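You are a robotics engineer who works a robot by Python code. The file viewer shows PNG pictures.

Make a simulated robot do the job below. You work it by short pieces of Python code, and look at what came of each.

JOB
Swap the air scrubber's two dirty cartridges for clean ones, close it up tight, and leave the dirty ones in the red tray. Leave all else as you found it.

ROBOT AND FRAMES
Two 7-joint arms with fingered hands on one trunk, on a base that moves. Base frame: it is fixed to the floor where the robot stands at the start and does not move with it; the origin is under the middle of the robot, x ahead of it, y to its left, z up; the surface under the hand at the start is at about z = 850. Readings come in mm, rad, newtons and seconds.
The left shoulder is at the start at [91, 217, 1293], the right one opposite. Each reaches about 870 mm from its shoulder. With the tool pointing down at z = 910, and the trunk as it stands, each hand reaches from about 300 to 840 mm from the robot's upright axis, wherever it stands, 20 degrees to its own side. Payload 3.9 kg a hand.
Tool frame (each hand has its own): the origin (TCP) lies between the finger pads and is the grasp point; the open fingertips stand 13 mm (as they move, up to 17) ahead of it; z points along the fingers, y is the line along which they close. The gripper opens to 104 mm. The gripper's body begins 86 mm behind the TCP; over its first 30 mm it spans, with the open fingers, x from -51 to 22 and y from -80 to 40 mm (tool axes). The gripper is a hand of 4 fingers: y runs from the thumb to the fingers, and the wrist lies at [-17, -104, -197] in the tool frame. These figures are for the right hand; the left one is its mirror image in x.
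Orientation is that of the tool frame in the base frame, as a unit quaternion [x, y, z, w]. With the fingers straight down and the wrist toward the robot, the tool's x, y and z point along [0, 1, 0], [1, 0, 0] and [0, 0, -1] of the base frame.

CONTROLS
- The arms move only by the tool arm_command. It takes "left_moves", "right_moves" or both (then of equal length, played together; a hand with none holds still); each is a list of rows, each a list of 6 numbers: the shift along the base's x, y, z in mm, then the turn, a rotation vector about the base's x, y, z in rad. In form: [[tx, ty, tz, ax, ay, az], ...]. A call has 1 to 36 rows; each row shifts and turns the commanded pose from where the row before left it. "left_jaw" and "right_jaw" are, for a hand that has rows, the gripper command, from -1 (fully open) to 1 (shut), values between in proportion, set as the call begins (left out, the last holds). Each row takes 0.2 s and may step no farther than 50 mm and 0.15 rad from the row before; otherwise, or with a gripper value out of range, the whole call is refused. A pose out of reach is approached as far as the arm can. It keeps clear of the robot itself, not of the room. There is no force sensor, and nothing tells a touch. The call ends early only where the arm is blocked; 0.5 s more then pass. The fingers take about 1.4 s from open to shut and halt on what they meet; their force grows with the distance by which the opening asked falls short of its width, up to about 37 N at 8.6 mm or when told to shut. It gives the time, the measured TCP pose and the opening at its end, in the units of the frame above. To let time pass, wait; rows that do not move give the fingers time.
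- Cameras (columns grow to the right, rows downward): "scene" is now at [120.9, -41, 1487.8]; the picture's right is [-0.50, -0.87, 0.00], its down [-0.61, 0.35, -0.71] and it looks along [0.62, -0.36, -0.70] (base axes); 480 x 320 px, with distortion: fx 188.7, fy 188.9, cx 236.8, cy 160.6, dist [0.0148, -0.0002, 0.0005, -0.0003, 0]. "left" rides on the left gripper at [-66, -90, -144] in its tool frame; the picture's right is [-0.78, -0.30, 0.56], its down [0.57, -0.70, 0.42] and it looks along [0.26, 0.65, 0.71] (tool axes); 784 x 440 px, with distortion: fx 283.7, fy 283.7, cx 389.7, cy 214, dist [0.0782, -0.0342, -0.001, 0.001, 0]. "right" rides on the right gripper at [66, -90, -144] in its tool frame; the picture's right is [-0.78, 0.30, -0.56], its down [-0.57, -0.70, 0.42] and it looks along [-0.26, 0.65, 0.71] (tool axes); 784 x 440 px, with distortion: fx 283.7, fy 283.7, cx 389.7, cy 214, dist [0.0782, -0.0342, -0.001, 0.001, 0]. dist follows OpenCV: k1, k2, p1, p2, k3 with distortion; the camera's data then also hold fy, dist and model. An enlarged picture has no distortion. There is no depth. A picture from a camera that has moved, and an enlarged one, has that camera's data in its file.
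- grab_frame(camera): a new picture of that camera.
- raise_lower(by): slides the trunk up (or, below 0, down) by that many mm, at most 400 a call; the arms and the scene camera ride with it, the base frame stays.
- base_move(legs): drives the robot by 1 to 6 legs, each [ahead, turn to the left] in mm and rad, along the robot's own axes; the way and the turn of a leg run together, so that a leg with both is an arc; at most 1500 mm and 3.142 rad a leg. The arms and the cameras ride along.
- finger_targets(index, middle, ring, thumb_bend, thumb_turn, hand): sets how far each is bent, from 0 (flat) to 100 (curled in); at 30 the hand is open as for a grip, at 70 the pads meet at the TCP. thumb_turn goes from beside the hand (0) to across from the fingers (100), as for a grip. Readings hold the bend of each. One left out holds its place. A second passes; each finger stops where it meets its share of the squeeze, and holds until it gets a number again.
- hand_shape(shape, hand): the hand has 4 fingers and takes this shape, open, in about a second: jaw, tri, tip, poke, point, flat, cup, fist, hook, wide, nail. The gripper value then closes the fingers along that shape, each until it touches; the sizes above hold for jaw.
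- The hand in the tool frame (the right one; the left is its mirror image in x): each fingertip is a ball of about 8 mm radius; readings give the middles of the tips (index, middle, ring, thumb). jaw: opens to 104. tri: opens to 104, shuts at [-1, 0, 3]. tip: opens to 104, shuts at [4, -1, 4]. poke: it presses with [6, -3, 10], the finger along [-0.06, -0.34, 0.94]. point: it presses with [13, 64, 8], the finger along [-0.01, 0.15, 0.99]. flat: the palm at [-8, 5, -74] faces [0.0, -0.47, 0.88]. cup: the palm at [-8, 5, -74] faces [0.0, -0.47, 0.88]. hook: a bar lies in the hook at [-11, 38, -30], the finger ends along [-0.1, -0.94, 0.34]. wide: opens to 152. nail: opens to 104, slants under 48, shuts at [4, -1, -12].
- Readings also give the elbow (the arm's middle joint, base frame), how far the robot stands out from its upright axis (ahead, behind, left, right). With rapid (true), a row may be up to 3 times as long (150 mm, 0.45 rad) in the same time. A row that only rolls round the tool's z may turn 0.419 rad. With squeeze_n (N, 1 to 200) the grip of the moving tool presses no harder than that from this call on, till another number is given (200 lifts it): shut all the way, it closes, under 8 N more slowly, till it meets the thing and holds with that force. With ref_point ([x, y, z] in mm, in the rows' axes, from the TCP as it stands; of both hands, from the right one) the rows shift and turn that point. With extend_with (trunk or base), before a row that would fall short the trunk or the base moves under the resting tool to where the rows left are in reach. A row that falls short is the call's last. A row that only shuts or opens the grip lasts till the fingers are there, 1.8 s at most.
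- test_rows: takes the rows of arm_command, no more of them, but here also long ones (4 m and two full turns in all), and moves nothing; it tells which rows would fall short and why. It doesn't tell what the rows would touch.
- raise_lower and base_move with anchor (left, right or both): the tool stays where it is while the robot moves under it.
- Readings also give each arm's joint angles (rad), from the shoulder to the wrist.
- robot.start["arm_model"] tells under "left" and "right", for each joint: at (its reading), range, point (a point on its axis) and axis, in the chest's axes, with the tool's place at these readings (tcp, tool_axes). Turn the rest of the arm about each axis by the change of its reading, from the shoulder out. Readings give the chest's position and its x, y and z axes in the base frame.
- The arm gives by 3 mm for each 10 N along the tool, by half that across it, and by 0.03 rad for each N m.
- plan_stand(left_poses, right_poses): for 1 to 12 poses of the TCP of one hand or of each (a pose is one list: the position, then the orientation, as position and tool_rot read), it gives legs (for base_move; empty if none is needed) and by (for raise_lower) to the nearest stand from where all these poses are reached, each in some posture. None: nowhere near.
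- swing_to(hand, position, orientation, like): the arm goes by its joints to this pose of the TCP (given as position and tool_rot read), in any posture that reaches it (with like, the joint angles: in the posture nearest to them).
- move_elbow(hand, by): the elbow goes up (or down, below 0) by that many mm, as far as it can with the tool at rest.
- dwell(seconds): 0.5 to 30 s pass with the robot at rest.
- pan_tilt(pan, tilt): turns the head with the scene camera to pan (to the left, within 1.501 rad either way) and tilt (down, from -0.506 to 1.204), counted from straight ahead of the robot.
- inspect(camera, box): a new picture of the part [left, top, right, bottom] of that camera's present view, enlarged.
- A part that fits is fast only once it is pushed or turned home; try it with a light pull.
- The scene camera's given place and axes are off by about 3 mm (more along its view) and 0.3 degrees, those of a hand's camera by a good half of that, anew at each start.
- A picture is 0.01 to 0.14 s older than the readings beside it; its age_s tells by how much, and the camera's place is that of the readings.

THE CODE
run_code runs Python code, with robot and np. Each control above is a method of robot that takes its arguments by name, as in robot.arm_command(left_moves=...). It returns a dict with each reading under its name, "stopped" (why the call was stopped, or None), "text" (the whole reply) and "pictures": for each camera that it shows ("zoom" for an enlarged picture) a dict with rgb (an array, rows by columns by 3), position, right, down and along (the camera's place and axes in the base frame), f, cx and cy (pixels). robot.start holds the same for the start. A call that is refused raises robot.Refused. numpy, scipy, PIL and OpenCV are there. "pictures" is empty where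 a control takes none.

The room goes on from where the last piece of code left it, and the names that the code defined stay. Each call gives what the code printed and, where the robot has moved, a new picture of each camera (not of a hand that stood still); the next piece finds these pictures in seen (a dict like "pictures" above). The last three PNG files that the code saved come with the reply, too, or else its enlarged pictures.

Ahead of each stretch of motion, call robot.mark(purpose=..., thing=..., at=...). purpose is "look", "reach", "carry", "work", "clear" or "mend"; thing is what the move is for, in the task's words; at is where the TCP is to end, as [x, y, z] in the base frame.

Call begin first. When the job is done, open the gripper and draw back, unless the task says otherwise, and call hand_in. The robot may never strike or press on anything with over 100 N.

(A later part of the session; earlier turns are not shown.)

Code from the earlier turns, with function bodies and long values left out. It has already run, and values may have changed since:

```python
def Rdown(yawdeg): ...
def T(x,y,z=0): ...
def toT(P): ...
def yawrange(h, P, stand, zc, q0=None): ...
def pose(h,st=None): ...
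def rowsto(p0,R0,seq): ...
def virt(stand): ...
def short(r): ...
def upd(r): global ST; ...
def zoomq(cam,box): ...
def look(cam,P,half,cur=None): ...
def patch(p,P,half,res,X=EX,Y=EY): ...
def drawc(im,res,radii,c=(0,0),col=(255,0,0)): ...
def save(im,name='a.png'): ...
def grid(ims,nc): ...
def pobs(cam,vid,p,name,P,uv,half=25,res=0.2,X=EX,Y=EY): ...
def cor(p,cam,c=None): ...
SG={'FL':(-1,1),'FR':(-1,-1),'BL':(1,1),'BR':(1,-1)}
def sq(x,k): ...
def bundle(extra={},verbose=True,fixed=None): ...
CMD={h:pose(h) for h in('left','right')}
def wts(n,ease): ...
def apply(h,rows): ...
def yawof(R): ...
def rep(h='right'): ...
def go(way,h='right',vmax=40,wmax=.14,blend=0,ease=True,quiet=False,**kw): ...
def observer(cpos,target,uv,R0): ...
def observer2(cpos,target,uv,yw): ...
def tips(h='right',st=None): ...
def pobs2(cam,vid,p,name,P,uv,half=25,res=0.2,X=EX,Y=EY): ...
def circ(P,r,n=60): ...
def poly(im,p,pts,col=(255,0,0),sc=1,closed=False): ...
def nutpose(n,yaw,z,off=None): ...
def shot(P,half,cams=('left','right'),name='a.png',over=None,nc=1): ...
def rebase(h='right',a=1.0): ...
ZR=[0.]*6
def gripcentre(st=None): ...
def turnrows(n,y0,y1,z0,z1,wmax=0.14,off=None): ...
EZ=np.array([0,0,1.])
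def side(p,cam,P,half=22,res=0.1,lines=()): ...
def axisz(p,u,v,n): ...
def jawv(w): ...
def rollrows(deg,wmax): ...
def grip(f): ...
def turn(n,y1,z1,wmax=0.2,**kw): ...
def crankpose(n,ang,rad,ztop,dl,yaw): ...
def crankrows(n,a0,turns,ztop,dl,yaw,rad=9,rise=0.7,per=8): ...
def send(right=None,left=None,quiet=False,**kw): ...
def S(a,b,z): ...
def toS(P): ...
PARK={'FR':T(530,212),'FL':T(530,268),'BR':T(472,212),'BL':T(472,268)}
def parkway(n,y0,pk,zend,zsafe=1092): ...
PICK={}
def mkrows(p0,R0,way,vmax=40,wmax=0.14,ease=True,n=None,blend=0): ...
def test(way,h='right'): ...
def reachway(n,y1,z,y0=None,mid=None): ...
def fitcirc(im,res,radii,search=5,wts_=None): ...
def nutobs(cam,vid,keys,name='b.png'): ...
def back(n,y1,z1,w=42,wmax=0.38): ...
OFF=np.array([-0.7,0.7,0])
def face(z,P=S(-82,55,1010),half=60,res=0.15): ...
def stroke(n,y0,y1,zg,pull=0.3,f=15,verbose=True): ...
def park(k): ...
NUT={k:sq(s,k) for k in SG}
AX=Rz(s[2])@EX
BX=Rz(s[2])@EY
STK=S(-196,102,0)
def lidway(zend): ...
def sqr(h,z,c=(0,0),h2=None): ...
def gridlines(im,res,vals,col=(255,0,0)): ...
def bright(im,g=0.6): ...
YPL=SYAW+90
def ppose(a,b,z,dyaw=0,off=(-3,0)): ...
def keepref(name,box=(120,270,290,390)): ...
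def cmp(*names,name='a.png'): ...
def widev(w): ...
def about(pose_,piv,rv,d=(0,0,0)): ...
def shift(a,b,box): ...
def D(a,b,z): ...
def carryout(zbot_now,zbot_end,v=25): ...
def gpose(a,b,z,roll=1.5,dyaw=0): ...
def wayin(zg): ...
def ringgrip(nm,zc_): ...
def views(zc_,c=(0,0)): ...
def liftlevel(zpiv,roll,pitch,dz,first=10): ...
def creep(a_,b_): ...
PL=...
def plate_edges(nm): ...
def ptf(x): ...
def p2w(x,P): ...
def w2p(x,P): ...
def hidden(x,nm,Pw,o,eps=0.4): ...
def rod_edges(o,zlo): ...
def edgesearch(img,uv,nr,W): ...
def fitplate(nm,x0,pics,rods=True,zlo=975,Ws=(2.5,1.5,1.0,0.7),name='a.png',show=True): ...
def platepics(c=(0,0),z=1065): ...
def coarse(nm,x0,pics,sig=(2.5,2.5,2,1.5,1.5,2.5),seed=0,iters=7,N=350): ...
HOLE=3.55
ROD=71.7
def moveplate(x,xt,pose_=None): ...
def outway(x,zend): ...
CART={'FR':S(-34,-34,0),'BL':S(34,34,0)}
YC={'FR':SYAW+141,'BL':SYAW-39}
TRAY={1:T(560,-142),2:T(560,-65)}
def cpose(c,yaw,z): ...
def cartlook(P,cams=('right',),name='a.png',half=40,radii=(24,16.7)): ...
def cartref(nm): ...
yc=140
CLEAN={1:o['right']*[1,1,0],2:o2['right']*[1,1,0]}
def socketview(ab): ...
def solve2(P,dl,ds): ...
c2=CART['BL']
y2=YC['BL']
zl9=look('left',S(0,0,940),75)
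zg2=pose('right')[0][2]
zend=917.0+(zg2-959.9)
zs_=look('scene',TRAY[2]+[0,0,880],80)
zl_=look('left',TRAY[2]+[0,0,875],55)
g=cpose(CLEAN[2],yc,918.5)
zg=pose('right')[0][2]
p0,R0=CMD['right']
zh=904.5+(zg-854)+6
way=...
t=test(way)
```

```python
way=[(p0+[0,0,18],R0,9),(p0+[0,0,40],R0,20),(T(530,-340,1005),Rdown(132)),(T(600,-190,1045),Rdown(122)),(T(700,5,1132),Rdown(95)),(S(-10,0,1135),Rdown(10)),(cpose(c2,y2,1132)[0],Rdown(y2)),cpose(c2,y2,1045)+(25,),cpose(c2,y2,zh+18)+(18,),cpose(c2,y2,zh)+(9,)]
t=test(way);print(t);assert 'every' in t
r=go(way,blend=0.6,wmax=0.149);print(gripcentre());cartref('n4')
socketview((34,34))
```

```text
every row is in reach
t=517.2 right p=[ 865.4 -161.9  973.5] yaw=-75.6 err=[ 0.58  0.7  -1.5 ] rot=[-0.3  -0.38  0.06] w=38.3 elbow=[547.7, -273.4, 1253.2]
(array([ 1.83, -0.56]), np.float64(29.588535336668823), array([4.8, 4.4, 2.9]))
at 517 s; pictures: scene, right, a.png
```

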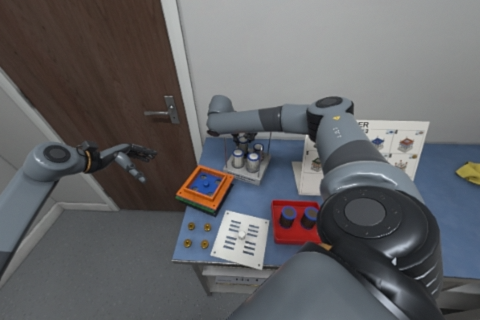

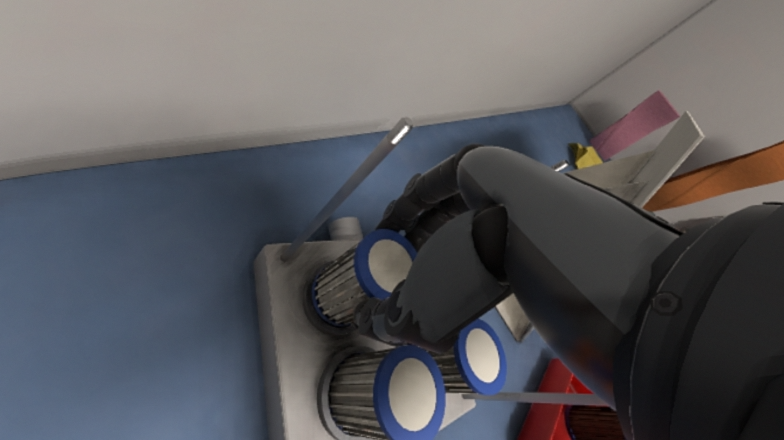

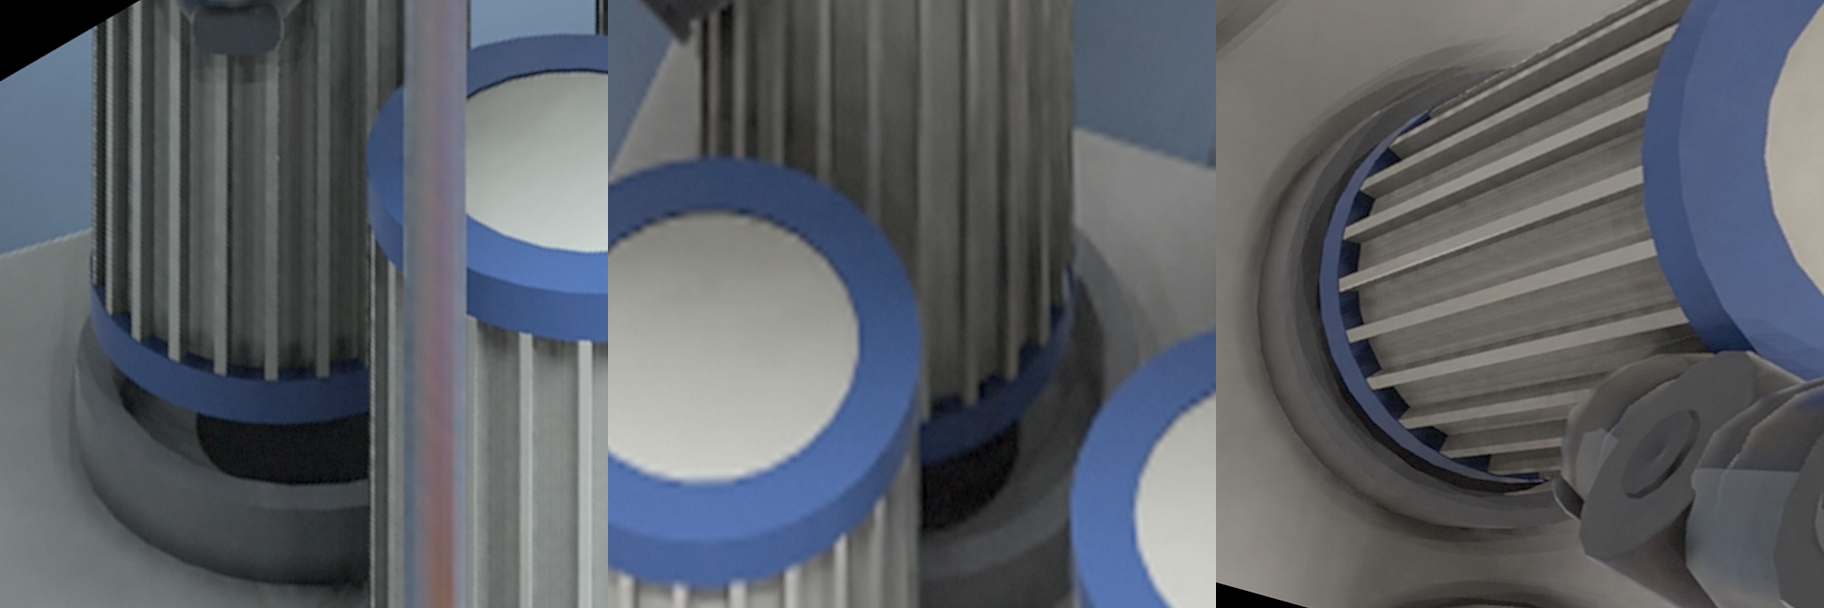

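```python
dd=solve2(c2,-3.1,-2.7);print(dd)
p0,R0=CMD['right']
r=go([(p0-0.9*dd+[0,0,-1.5],R0,4),(p0-0.9*dd+[0,0,-4],R0,4)],ease=False)
socketview((34,34))
```

```text
[2.41 2.09 0.  ]
t=517.9 right p=[ 863.4 -164.2  968.8] yaw=-75.6 err=[ 0.75  0.28 -2.2 ] rot=[-0.3  -0.38  0.06] w=38.3 elbow=[546.8, -273.2, 1254.5]
at 518 s; pictures: scene, right, a.png
```

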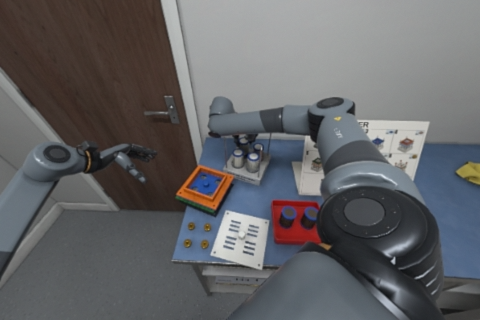

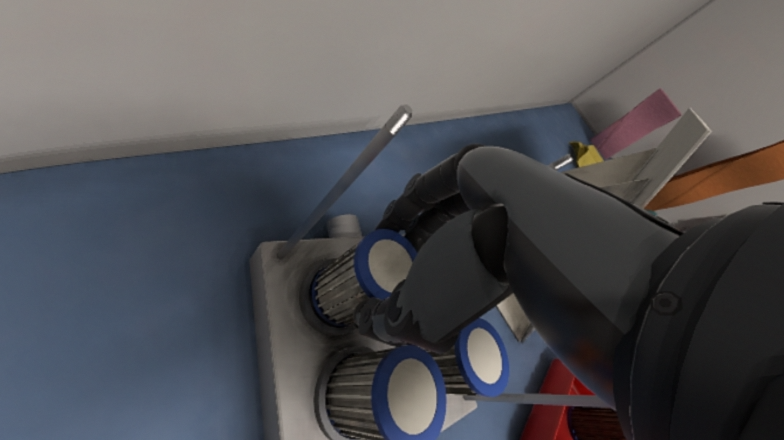

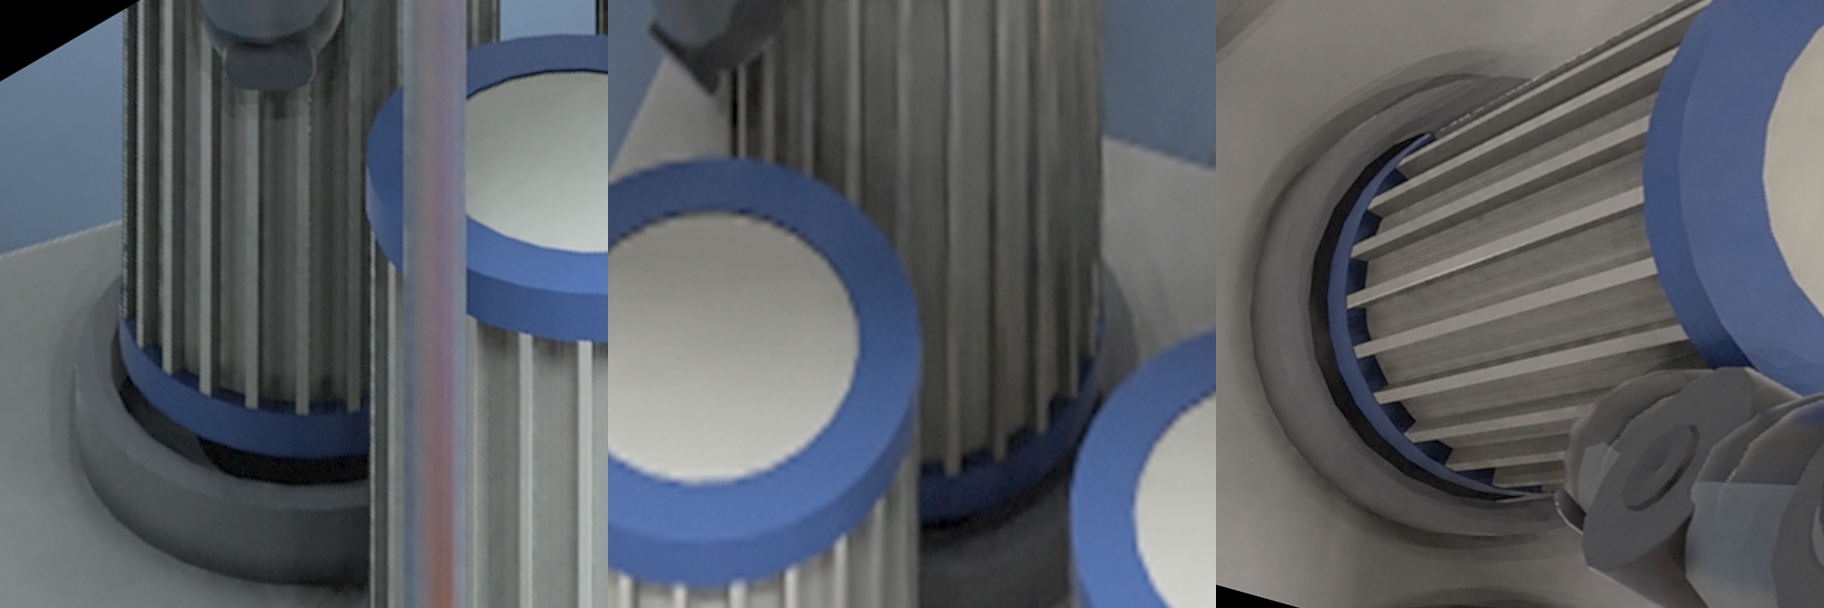

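```python
import inspect as _ins
print(OFF,PICK,PARK,NUT)
socketview((34,34))
```

```text
[-0.7  0.7  0. ] {'FR': (array([568.57,  50.76, 863.5 ]), array([568.2,  50.7, 864.8])), 'FL': (array([584.66, 104.4 , 863.5 ]), array([586.4, 104.3, 864.7])), 'BR': (array([513.01,  67.42, 863.5 ]), array([512.8,  69.8, 865. ])), 'BL': (array([529.1 , 121.06, 863.5 ]), array([529.2, 121. , 863.9])), 'lid': (array([507.77, -57.3 , 869.6 ]), array([509.1, -56.8, 868.3])), 'blue': ((array([721.44,  26.92, 912.01]), array([[-0.83,  0.55,  0.02],
       [ 0.55,  0.83,  0.05],
       [ 0.01,  0.05, -1.  ]])), (array([721.4,  29.9, 914.4]), array([[-0.84,  0.55,  0.01],
       [ 0.55,  0.84,  0.05],
       [ 0.01,  0.05, -1.  ]])))} {'FR': array([568.57,  50.76,   0.  ]), 'FL': array([584.66, 104.4 ,   0.  ]), 'BR': array([513.01,  67.42,   0.  ]), 'BL': array([529.1 , 121.06,   0.  ])} {'FL': array([ 802.22,  -69.74, 1061.23]), 'FR': array([ 716.47, -184.82, 1061.23]), 'BL': array([ 917.29, -155.5 , 1061.23]), 'BR': array([ 831.54, -270.57, 1061.23])}
at 518 s; pictures: a.png
```

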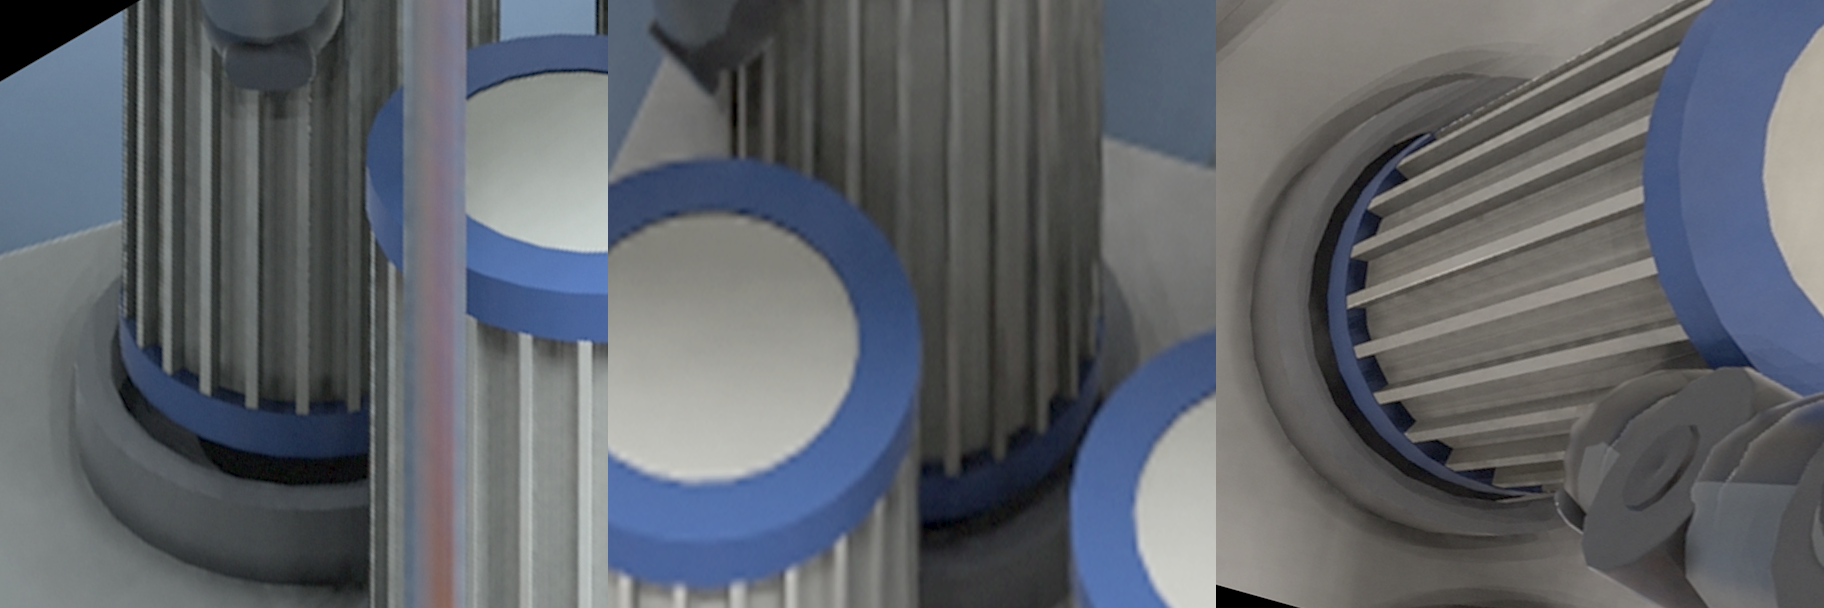

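```python
print(solve2(S(34,34,906),0.5,0.6))
robot.mark(purpose='carry',thing='clean cartridge',at=[863.4,-164,955])
send(right=[[0.3,0.3,-1.5,0,0,0],[0,0,-3,0,0,0],[0,0,-3.5,0,0,0],[0,0,-3.5,0,0,0],[0,0,-2.5,0,0,0],ZR])
socketview((34,34))
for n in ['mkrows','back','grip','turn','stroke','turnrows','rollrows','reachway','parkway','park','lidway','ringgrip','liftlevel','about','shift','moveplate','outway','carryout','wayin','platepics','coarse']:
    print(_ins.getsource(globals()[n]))
```

```text
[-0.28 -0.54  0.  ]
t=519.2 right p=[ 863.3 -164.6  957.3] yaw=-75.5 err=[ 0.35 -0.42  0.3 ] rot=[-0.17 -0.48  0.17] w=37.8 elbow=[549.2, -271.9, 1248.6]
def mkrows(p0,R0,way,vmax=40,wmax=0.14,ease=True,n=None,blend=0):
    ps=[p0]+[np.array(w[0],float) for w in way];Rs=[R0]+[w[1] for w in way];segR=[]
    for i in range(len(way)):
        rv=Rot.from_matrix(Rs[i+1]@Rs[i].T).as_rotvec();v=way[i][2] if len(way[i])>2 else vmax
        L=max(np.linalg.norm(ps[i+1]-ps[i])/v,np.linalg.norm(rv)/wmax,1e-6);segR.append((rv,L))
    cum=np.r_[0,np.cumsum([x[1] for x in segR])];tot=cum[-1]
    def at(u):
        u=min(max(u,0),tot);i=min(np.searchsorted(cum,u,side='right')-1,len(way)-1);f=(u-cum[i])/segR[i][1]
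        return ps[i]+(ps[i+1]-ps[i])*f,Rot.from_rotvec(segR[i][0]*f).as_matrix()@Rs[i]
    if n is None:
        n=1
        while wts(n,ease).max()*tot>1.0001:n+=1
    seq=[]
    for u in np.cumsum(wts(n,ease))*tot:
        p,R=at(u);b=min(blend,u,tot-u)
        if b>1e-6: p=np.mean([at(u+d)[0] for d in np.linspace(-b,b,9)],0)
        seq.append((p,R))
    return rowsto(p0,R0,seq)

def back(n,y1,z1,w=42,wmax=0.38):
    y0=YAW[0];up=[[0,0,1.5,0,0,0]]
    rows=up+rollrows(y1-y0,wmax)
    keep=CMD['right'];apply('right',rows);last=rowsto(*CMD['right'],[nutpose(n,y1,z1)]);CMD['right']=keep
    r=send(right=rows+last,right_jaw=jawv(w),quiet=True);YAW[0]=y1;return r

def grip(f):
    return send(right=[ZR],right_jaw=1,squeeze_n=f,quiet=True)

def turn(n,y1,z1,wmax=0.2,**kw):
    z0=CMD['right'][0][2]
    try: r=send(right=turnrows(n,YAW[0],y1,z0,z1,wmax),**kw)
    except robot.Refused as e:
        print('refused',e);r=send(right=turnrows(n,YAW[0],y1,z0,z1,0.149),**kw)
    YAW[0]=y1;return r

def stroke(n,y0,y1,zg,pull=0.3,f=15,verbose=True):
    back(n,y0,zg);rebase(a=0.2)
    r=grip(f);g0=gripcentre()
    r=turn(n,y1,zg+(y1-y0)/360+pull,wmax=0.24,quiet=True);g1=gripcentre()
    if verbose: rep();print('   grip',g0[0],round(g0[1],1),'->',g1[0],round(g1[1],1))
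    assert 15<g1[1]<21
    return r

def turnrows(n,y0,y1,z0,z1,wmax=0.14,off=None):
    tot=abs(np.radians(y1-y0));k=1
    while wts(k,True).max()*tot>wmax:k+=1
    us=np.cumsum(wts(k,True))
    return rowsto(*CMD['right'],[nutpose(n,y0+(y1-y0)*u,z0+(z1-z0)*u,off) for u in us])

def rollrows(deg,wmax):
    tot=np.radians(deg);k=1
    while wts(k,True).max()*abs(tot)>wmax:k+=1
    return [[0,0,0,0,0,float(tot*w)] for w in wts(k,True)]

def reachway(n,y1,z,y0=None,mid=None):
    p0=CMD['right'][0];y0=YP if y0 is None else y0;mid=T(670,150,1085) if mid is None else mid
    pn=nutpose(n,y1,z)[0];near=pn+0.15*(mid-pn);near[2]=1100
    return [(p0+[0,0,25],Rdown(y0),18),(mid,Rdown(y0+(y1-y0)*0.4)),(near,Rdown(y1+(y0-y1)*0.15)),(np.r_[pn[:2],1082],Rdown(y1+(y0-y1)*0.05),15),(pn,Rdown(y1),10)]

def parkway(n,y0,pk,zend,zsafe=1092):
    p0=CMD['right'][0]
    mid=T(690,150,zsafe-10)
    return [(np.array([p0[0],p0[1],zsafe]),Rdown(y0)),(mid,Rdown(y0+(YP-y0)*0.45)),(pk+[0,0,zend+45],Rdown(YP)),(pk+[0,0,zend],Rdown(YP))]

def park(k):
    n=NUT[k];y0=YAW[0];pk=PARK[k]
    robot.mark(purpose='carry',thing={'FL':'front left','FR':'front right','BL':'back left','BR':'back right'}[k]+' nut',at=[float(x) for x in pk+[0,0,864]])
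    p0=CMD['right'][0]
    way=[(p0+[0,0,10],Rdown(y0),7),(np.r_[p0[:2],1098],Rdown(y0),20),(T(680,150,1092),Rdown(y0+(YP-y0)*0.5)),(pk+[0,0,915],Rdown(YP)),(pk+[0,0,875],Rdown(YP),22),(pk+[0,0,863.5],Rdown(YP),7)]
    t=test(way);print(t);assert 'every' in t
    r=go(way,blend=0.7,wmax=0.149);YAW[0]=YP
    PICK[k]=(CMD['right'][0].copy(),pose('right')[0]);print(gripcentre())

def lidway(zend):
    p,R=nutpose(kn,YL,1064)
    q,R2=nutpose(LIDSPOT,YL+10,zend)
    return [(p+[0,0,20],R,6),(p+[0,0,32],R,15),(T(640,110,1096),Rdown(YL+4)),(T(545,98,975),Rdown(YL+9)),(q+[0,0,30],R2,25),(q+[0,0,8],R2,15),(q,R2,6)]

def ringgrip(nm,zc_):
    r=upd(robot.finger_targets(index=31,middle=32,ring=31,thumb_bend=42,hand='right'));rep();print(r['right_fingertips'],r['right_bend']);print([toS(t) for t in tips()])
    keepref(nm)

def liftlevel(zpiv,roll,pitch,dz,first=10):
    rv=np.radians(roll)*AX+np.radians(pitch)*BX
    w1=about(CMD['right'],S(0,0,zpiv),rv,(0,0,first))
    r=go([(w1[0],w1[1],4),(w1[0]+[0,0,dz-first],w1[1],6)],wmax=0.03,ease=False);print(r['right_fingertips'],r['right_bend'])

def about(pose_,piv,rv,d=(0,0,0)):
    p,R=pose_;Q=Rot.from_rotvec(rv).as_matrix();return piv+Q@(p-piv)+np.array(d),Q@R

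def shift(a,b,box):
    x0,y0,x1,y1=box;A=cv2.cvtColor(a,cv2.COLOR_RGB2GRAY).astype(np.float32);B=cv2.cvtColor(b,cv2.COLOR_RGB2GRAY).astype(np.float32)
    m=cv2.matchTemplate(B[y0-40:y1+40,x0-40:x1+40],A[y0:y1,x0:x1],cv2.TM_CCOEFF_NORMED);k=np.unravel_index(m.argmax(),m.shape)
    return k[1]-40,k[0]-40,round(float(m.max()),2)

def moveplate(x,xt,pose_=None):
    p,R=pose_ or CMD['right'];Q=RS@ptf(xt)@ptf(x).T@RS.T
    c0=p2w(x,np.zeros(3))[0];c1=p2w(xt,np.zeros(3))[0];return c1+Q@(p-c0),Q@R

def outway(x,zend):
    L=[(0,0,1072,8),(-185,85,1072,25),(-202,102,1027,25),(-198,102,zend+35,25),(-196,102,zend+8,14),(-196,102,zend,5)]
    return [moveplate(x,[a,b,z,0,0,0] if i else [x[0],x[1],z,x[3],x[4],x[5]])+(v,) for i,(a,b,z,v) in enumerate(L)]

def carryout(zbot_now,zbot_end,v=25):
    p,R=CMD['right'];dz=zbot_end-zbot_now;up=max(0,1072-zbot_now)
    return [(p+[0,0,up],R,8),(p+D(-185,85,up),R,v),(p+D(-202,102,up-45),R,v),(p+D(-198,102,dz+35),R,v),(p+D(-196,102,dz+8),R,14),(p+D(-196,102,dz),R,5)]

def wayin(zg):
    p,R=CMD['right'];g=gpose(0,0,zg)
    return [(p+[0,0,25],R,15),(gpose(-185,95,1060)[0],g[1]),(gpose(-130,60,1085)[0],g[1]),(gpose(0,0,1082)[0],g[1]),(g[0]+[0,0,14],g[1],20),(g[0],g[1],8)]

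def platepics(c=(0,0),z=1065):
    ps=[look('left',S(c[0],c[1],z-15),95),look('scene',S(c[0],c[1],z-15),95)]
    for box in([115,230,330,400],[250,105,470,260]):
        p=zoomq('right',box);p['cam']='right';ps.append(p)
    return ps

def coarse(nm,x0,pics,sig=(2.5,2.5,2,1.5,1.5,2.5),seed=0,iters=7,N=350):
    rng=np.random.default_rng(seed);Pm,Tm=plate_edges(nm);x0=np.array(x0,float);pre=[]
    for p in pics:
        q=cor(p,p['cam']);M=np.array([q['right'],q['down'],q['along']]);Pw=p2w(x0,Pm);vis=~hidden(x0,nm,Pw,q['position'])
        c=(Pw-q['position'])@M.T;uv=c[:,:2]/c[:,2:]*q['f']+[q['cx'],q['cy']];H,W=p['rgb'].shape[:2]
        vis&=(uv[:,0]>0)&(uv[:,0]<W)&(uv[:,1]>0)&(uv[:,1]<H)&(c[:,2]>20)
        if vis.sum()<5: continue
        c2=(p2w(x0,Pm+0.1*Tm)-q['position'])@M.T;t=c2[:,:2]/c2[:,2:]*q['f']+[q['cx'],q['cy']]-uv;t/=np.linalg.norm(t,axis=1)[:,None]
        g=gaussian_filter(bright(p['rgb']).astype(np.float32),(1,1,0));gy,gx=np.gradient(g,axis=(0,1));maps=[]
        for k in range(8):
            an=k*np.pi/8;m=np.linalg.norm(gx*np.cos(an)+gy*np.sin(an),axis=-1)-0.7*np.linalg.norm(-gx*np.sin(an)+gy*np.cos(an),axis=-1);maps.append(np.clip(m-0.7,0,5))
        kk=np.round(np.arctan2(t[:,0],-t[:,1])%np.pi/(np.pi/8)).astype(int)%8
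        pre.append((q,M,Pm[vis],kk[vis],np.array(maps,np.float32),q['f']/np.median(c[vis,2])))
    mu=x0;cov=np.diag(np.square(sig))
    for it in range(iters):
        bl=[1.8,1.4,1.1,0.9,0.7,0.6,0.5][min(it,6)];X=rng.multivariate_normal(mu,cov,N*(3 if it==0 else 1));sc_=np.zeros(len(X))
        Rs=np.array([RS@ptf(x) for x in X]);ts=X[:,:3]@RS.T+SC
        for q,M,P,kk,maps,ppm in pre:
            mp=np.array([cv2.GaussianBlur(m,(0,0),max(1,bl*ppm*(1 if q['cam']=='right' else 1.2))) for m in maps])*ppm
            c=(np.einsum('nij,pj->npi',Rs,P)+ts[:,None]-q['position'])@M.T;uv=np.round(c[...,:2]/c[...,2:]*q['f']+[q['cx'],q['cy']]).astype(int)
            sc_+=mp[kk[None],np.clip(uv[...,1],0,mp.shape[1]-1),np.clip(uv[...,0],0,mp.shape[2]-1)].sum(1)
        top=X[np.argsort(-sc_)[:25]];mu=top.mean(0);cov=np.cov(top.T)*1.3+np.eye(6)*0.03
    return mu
at 519 s; pictures: scene, right, a.png
```

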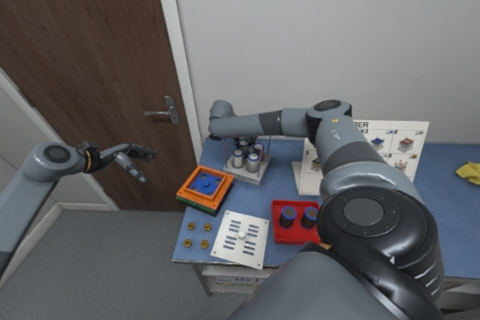

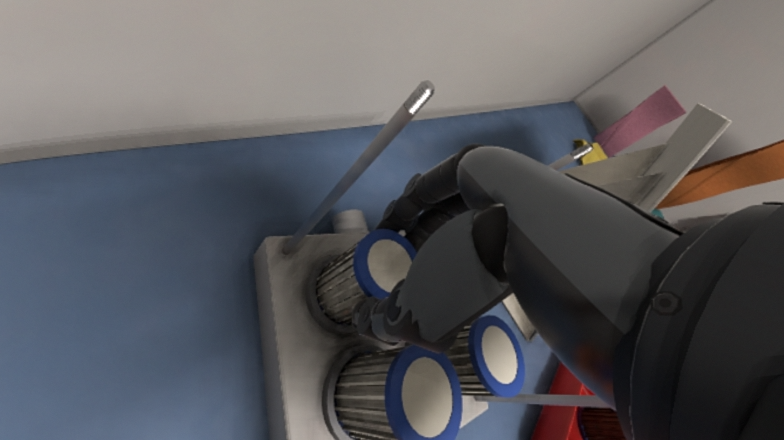

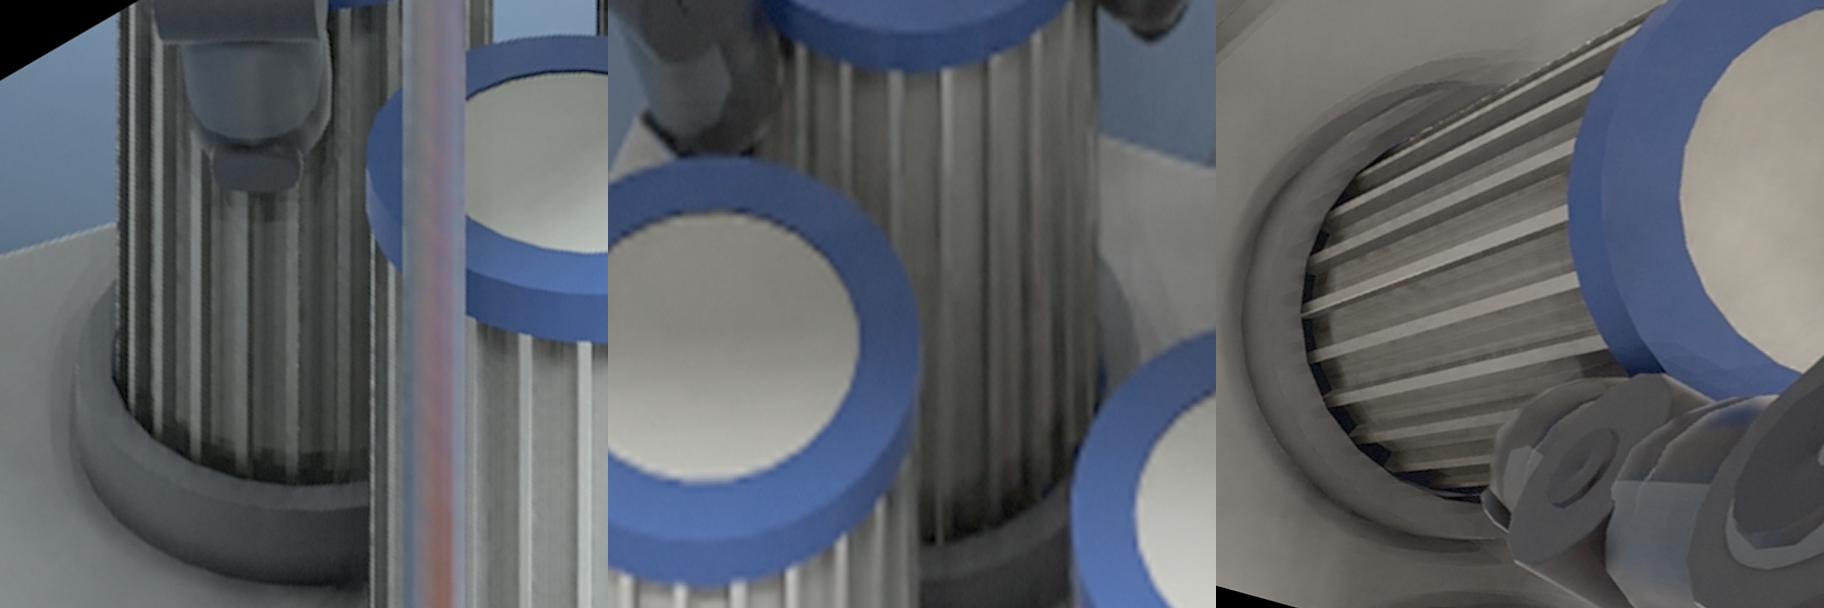

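```python
robot.mark(purpose='work',thing='clean cartridge',at=[863.4,-164.5,955.5])
send(right=[[0,0,-2,0,0,0],ZR])
ims=[]
for cm in ('left','scene'):
    z=look(cm,S(0,0,955),75)
    im=bright(z['rgb']).copy();q=cor(z,cm)
    for ab in [(34,34),(-34,-34),(-34,34),(34,-34)]:
        an=np.linspace(0,2*np.pi,60)
        poly(im,q,np.array([S(ab[0]+24*np.cos(t),ab[1]+24*np.sin(t),965.5) for t in an]))
    ims.append(im)
save(grid(ims,2))
```

```text
t=519.8 right p=[ 863.5 -164.6  957. ] yaw=-75.5 err=[ 0.55 -0.42  2.  ] rot=[-0.31 -0.27  0.17] w=37.8 elbow=[551.1, -269.2, 1252.2]
at 520 s; pictures: scene, a.png
```

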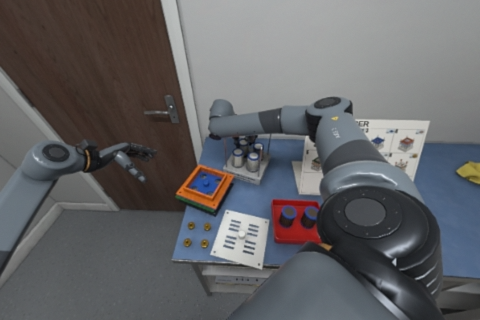

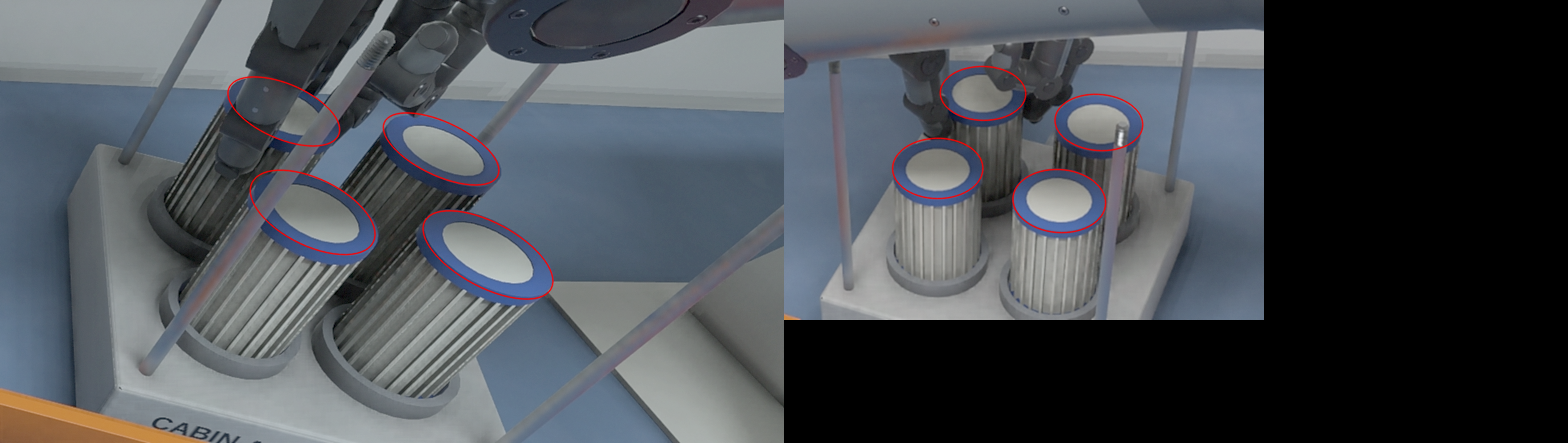

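```python
print(PL,HOLE,YPL,STK)
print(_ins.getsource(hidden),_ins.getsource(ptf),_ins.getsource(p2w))
ps=[look('left',S(-196,102,905),105),look('scene',S(-196,102,905),105)]
x=fitplate('blue',[-196.6,101.4,897.2,0,0,-0.6],ps,rods=False,Ws=(1.8,1.2,0.8))
```

```text
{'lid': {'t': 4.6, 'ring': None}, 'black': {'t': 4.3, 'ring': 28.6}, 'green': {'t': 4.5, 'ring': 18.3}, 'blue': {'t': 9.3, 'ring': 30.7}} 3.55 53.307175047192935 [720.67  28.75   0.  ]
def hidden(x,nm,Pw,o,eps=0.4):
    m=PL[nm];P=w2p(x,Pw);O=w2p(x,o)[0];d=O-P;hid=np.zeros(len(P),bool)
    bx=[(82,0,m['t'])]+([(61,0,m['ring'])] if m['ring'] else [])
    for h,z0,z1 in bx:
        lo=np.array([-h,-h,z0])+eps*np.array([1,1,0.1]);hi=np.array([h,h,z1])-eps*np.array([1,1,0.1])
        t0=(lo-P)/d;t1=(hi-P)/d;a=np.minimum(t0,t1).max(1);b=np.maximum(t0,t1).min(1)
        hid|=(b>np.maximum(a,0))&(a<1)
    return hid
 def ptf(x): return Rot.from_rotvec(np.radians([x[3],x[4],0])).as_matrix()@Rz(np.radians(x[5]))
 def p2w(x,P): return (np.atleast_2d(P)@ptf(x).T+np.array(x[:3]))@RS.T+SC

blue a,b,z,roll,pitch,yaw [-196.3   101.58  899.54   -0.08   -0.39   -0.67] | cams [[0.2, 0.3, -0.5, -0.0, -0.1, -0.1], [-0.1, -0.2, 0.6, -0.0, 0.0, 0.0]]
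at 520 s; pictures: a.png
```

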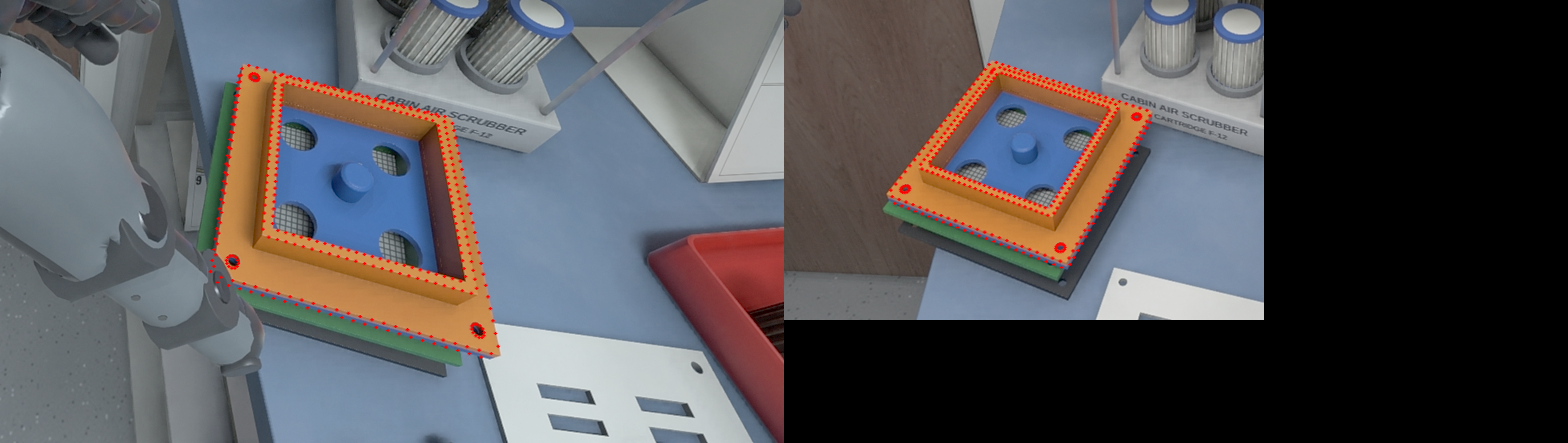

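```python
xb=np.array([-196.4,101.5,897.8,0,0,-0.65])
ims=[]
for cm in('left','scene'):
    for k in SG:
        P=p2w(xb,np.array([SG[k][0]*ROD,SG[k][1]*ROD,9.3]))[0]
        z=look(cm,P,16)
        ims.append(bright(patch(cor(z,cm),P,18,0.1,X=AX,Y=BX)))
save(grid(ims,4))
print(list(SG))
```

```text
['FL', 'FR', 'BL', 'BR']
at 520 s; pictures: a.png
```

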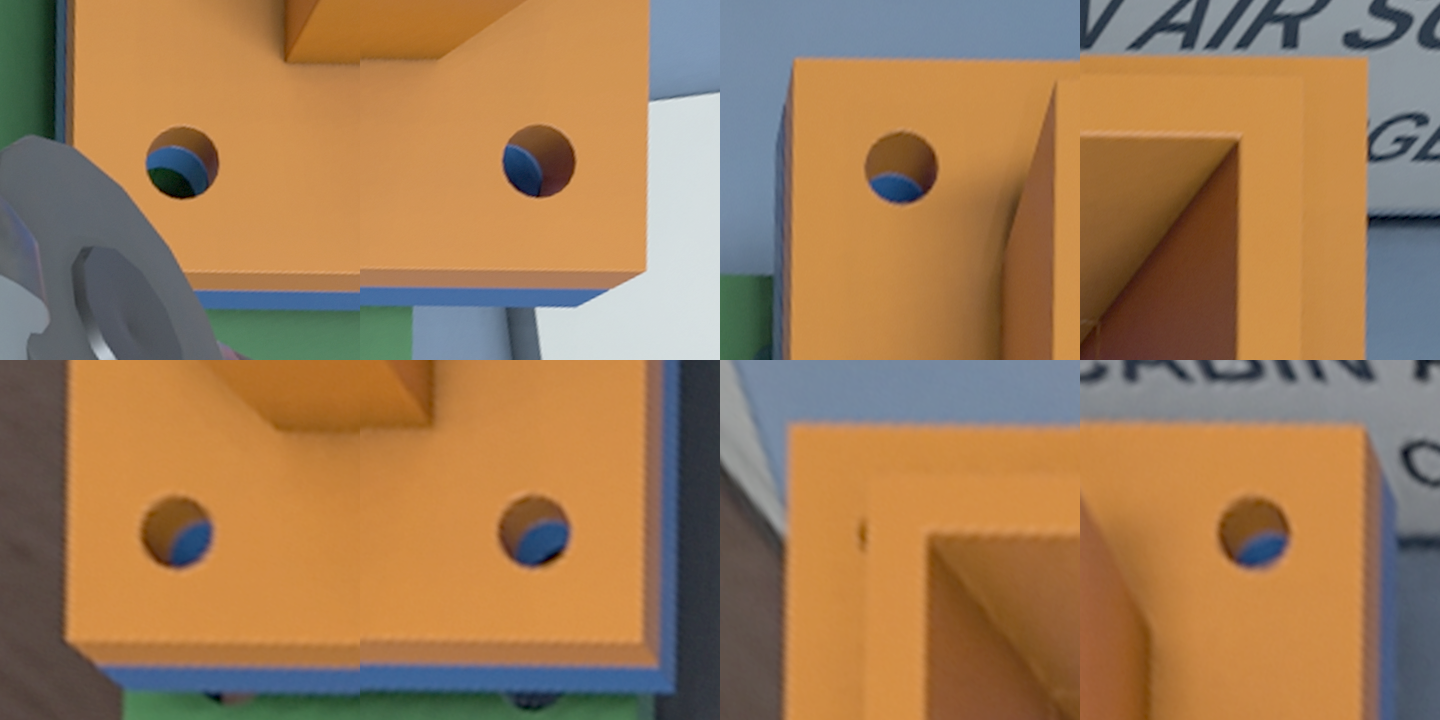

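```python
Rb=PICK['blue'][1][1];pb=np.array([721.5,28.2,915.7])
print('knob',p2w(xb,np.array([0,0,18.5]))[0])
p0,R0=CMD['right'];p0=p0+[0,0,1.5]
Rh=lambda f: Rdown(-75.7+(56.7+75.7)*f)
wayB=[(np.r_[p0[:2],1030],R0,22),(np.r_[p0[:2],1092],R0,30),(S(-60,50,1105),Rh(0.45)),(S(-165,92,1085),Rh(0.85)),(pb+[0,0,85],Rb),(pb+[0,0,28],Rb,22)]
print(test(wayB))
```

```text
knob [720.05  28.58 916.3 ]
every row is in reach
at 520 s; pictures: scene
```

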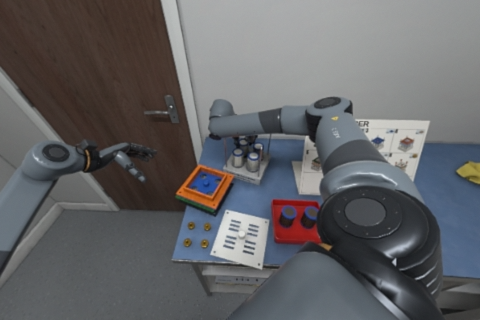

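```python
robot.mark(purpose='clear',thing='clean cartridge',at=[863,-164,1000])
send(right=[[0,0,1.5,0,0,0],ZR,ZR,[0,0,4,0,0,0],[0,0,9,0,0,0],[0,0,14,0,0,0]],right_jaw=jawv(62))
robot.mark(purpose='reach',thing='blue plate with orange frame',at=[float(v) for v in pb])
go(wayB,blend=0.7,wmax=0.149,right_jaw=jawv(40))
print(gripcentre())
kb=p2w(xb,np.array([0,0,22.5]))[0]
out=cartlook(kb,cams=('right','left','scene'),half=25,radii=(11,))
print(out)
```

```text
t=521.4 right p=[ 862.4 -164.2  981.8] yaw=-75.4 err=[-0.55 -0.02 -1.7 ] rot=[-0.21 -0.14  0.28] w=62.6 elbow=[546.6, -271.6, 1260.2]
t=526.9 right p=[720.3  29.8 942.4] yaw=56.6 err=[-1.2  1.6 -1.3] rot=[ 0.11 -0.03 -0.11] w=39.5 elbow=[497.2, -345.8, 1277.8]
(array([-2.29, -0.02]), np.float64(29.968672720562143), array([4.5, 5.2, 2.8]))
right [ 0.65 -0.55]
left [1.75 1.3 ]
scene [-0.65  0.7 ]
{'right': array([720.7 ,  28.03, 920.3 ]), 'left': array([721.8 ,  29.88, 920.3 ]), 'scene': array([719.4 ,  29.28, 920.3 ])}
at 527 s; pictures: scene, right, a.png
```

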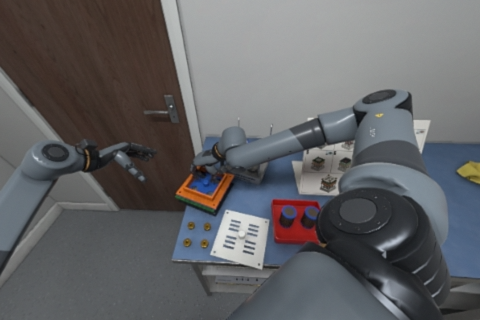

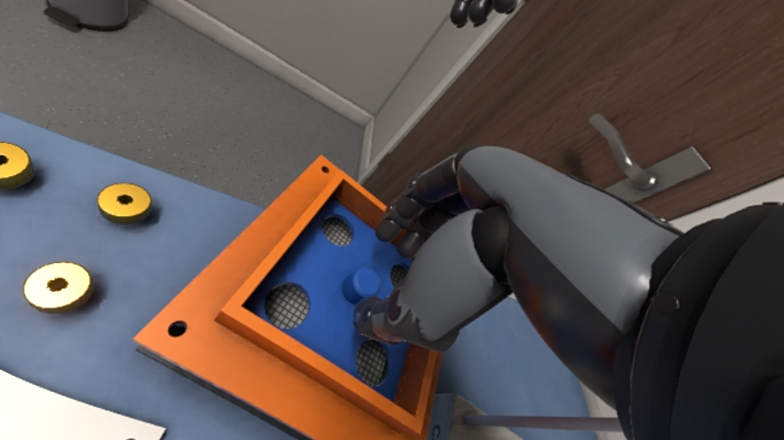

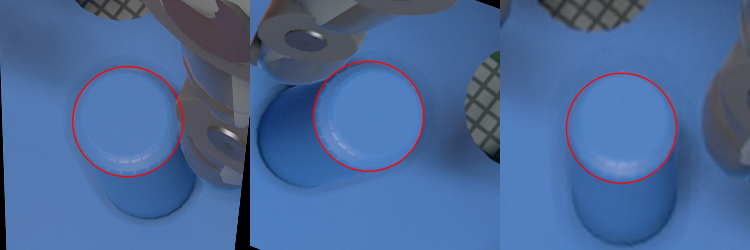

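```python
p,R=CMD['right']
go([(p+[-0.3,-0.9,-27.3],R,9)])
r=send(right=[ZR],right_jaw=1,squeeze_n=30)
print(r['right_fingertips'],gripcentre())
keepref('b0')
xg=fitplate('blue',xb,platepics((-196,102),915),rods=False,Ws=(1.8,1.2,0.8))
```

```text
t=528.3 right p=[720.5  28.  914.7] yaw=56.6 err=[-0.7  0.7 -1.7] rot=[ 0.14  0.08 -0.11] w=40.0 elbow=[499.3, -340.2, 1256.9]
t=530.0 right p=[720.6  27.7 914.8] yaw=56.6 err=[-0.6  0.4 -1.6] rot=[ 0.14  0.08 -0.11] w=13.9 elbow=[497.6, -341.9, 1261.7]
[[8.8, 14.1, 3.8], [-10.6, 12.1, 3.8], [-30.4, -8.0, -56.6], [0.7, -16.1, 2.0]] (array([0.43, 0.16]), np.float64(16.259700239176627), array([3.8, 3.8, 2. ]))
blue a,b,z,roll,pitch,yaw [-195.79  101.61  898.88    0.01   -0.32   -0.73] | cams [[0.8, 0.4, 0.1, 0.0, -0.1, -0.1], [-0.2, -0.1, 0.9, -0.0, -0.0, -0.0], [-0.1, -0.3, -0.4, -0.0, 0.1, 0.0], [0.2, -0.7, 0.0, -0.1, -0.1, 0.0]]
at 530 s; pictures: scene, right, a.png
```

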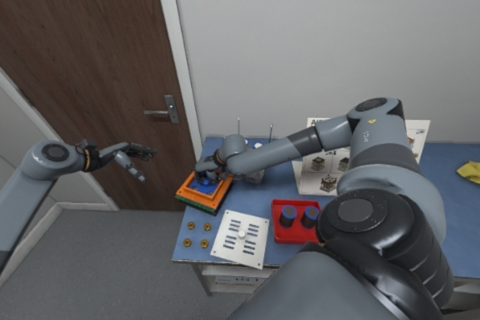

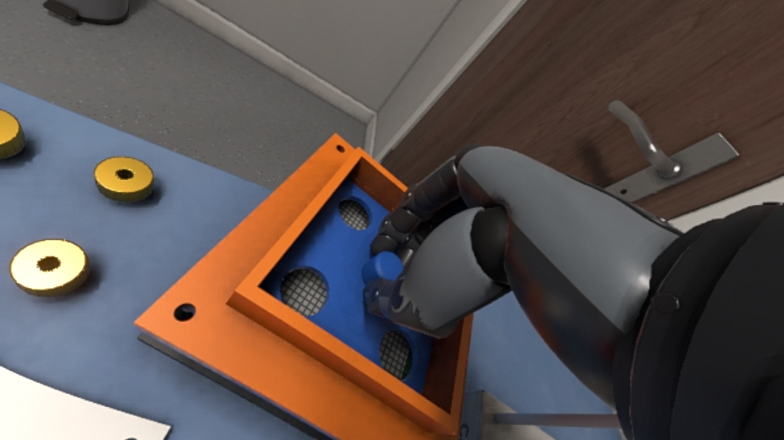

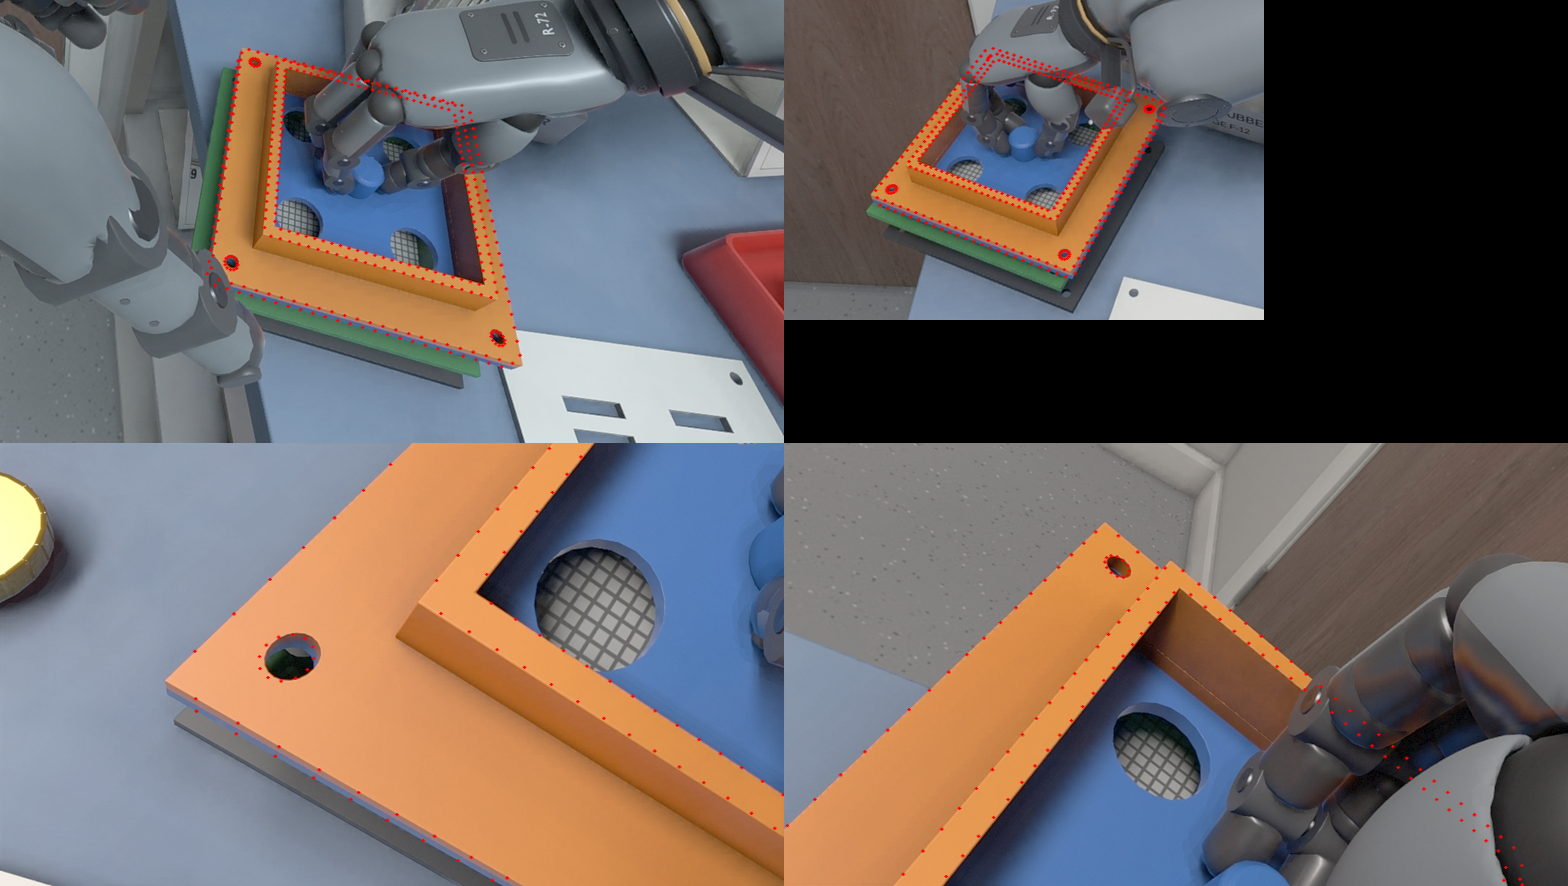

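```python
robot.mark(purpose='carry',thing='blue plate with orange frame',at=[817,-170,984])
rebase(a=0.4)
x0=np.array([-195.9,101.6,898.0,0,0,-0.7])
way=[moveplate(x0,[-196,102,908,0,0,-0.7])+(6,),moveplate(x0,[-198,102,945,0,0,-0.5])+(16,),moveplate(x0,[-202,102,1015,0,0,0])+(25,)]
print(test(way))
r=go(way,blend=0.5);print(r['right_fingertips'])
keepref('b1');creep('b0','b1')
pics=platepics((-202,102),1025)
x1=coarse('blue',[-202,102,1015,0,0,0],pics);print(x1)
x=fitplate('blue',x1,pics,rods=False,Ws=(1.8,1.2,0.8))
```

```text
every row is in reach
t=532.2 right p=[ 716.    31.6 1031.3] yaw=57.6 err=[-0.32  0.17 -1.46] rot=[ 0.05 -0.09  0.18] w=11.1 elbow=[478.7, -357.0, 1320.5]
[[7.6, 14.7, 3.8], [-10.6, 12.1, 3.8], [-29.9, -4.9, -64.0], [0.3, -15.0, 1.6]]
b0 b1 (np.int64(1), np.int64(-32), 0.96) (np.int64(8), np.int64(1), 0.98)
[-201.91  102.83 1012.75   -0.73    0.63   -1.55]
blue a,b,z,roll,pitch,yaw [-201.94  102.46 1014.04   -0.68    0.42   -1.76] | cams [[1.0, 0.8, -0.6, -0.0, -0.2, -0.1], [-0.2, -0.3, 0.8, 0.0, -0.0, -0.1], [0.1, -0.1, 0.1, -0.0, -0.0, -0.0], [0.4, -0.4, 0.1, -0.1, -0.1, -0.0]]
at 532 s; pictures: scene, right, a.png
```

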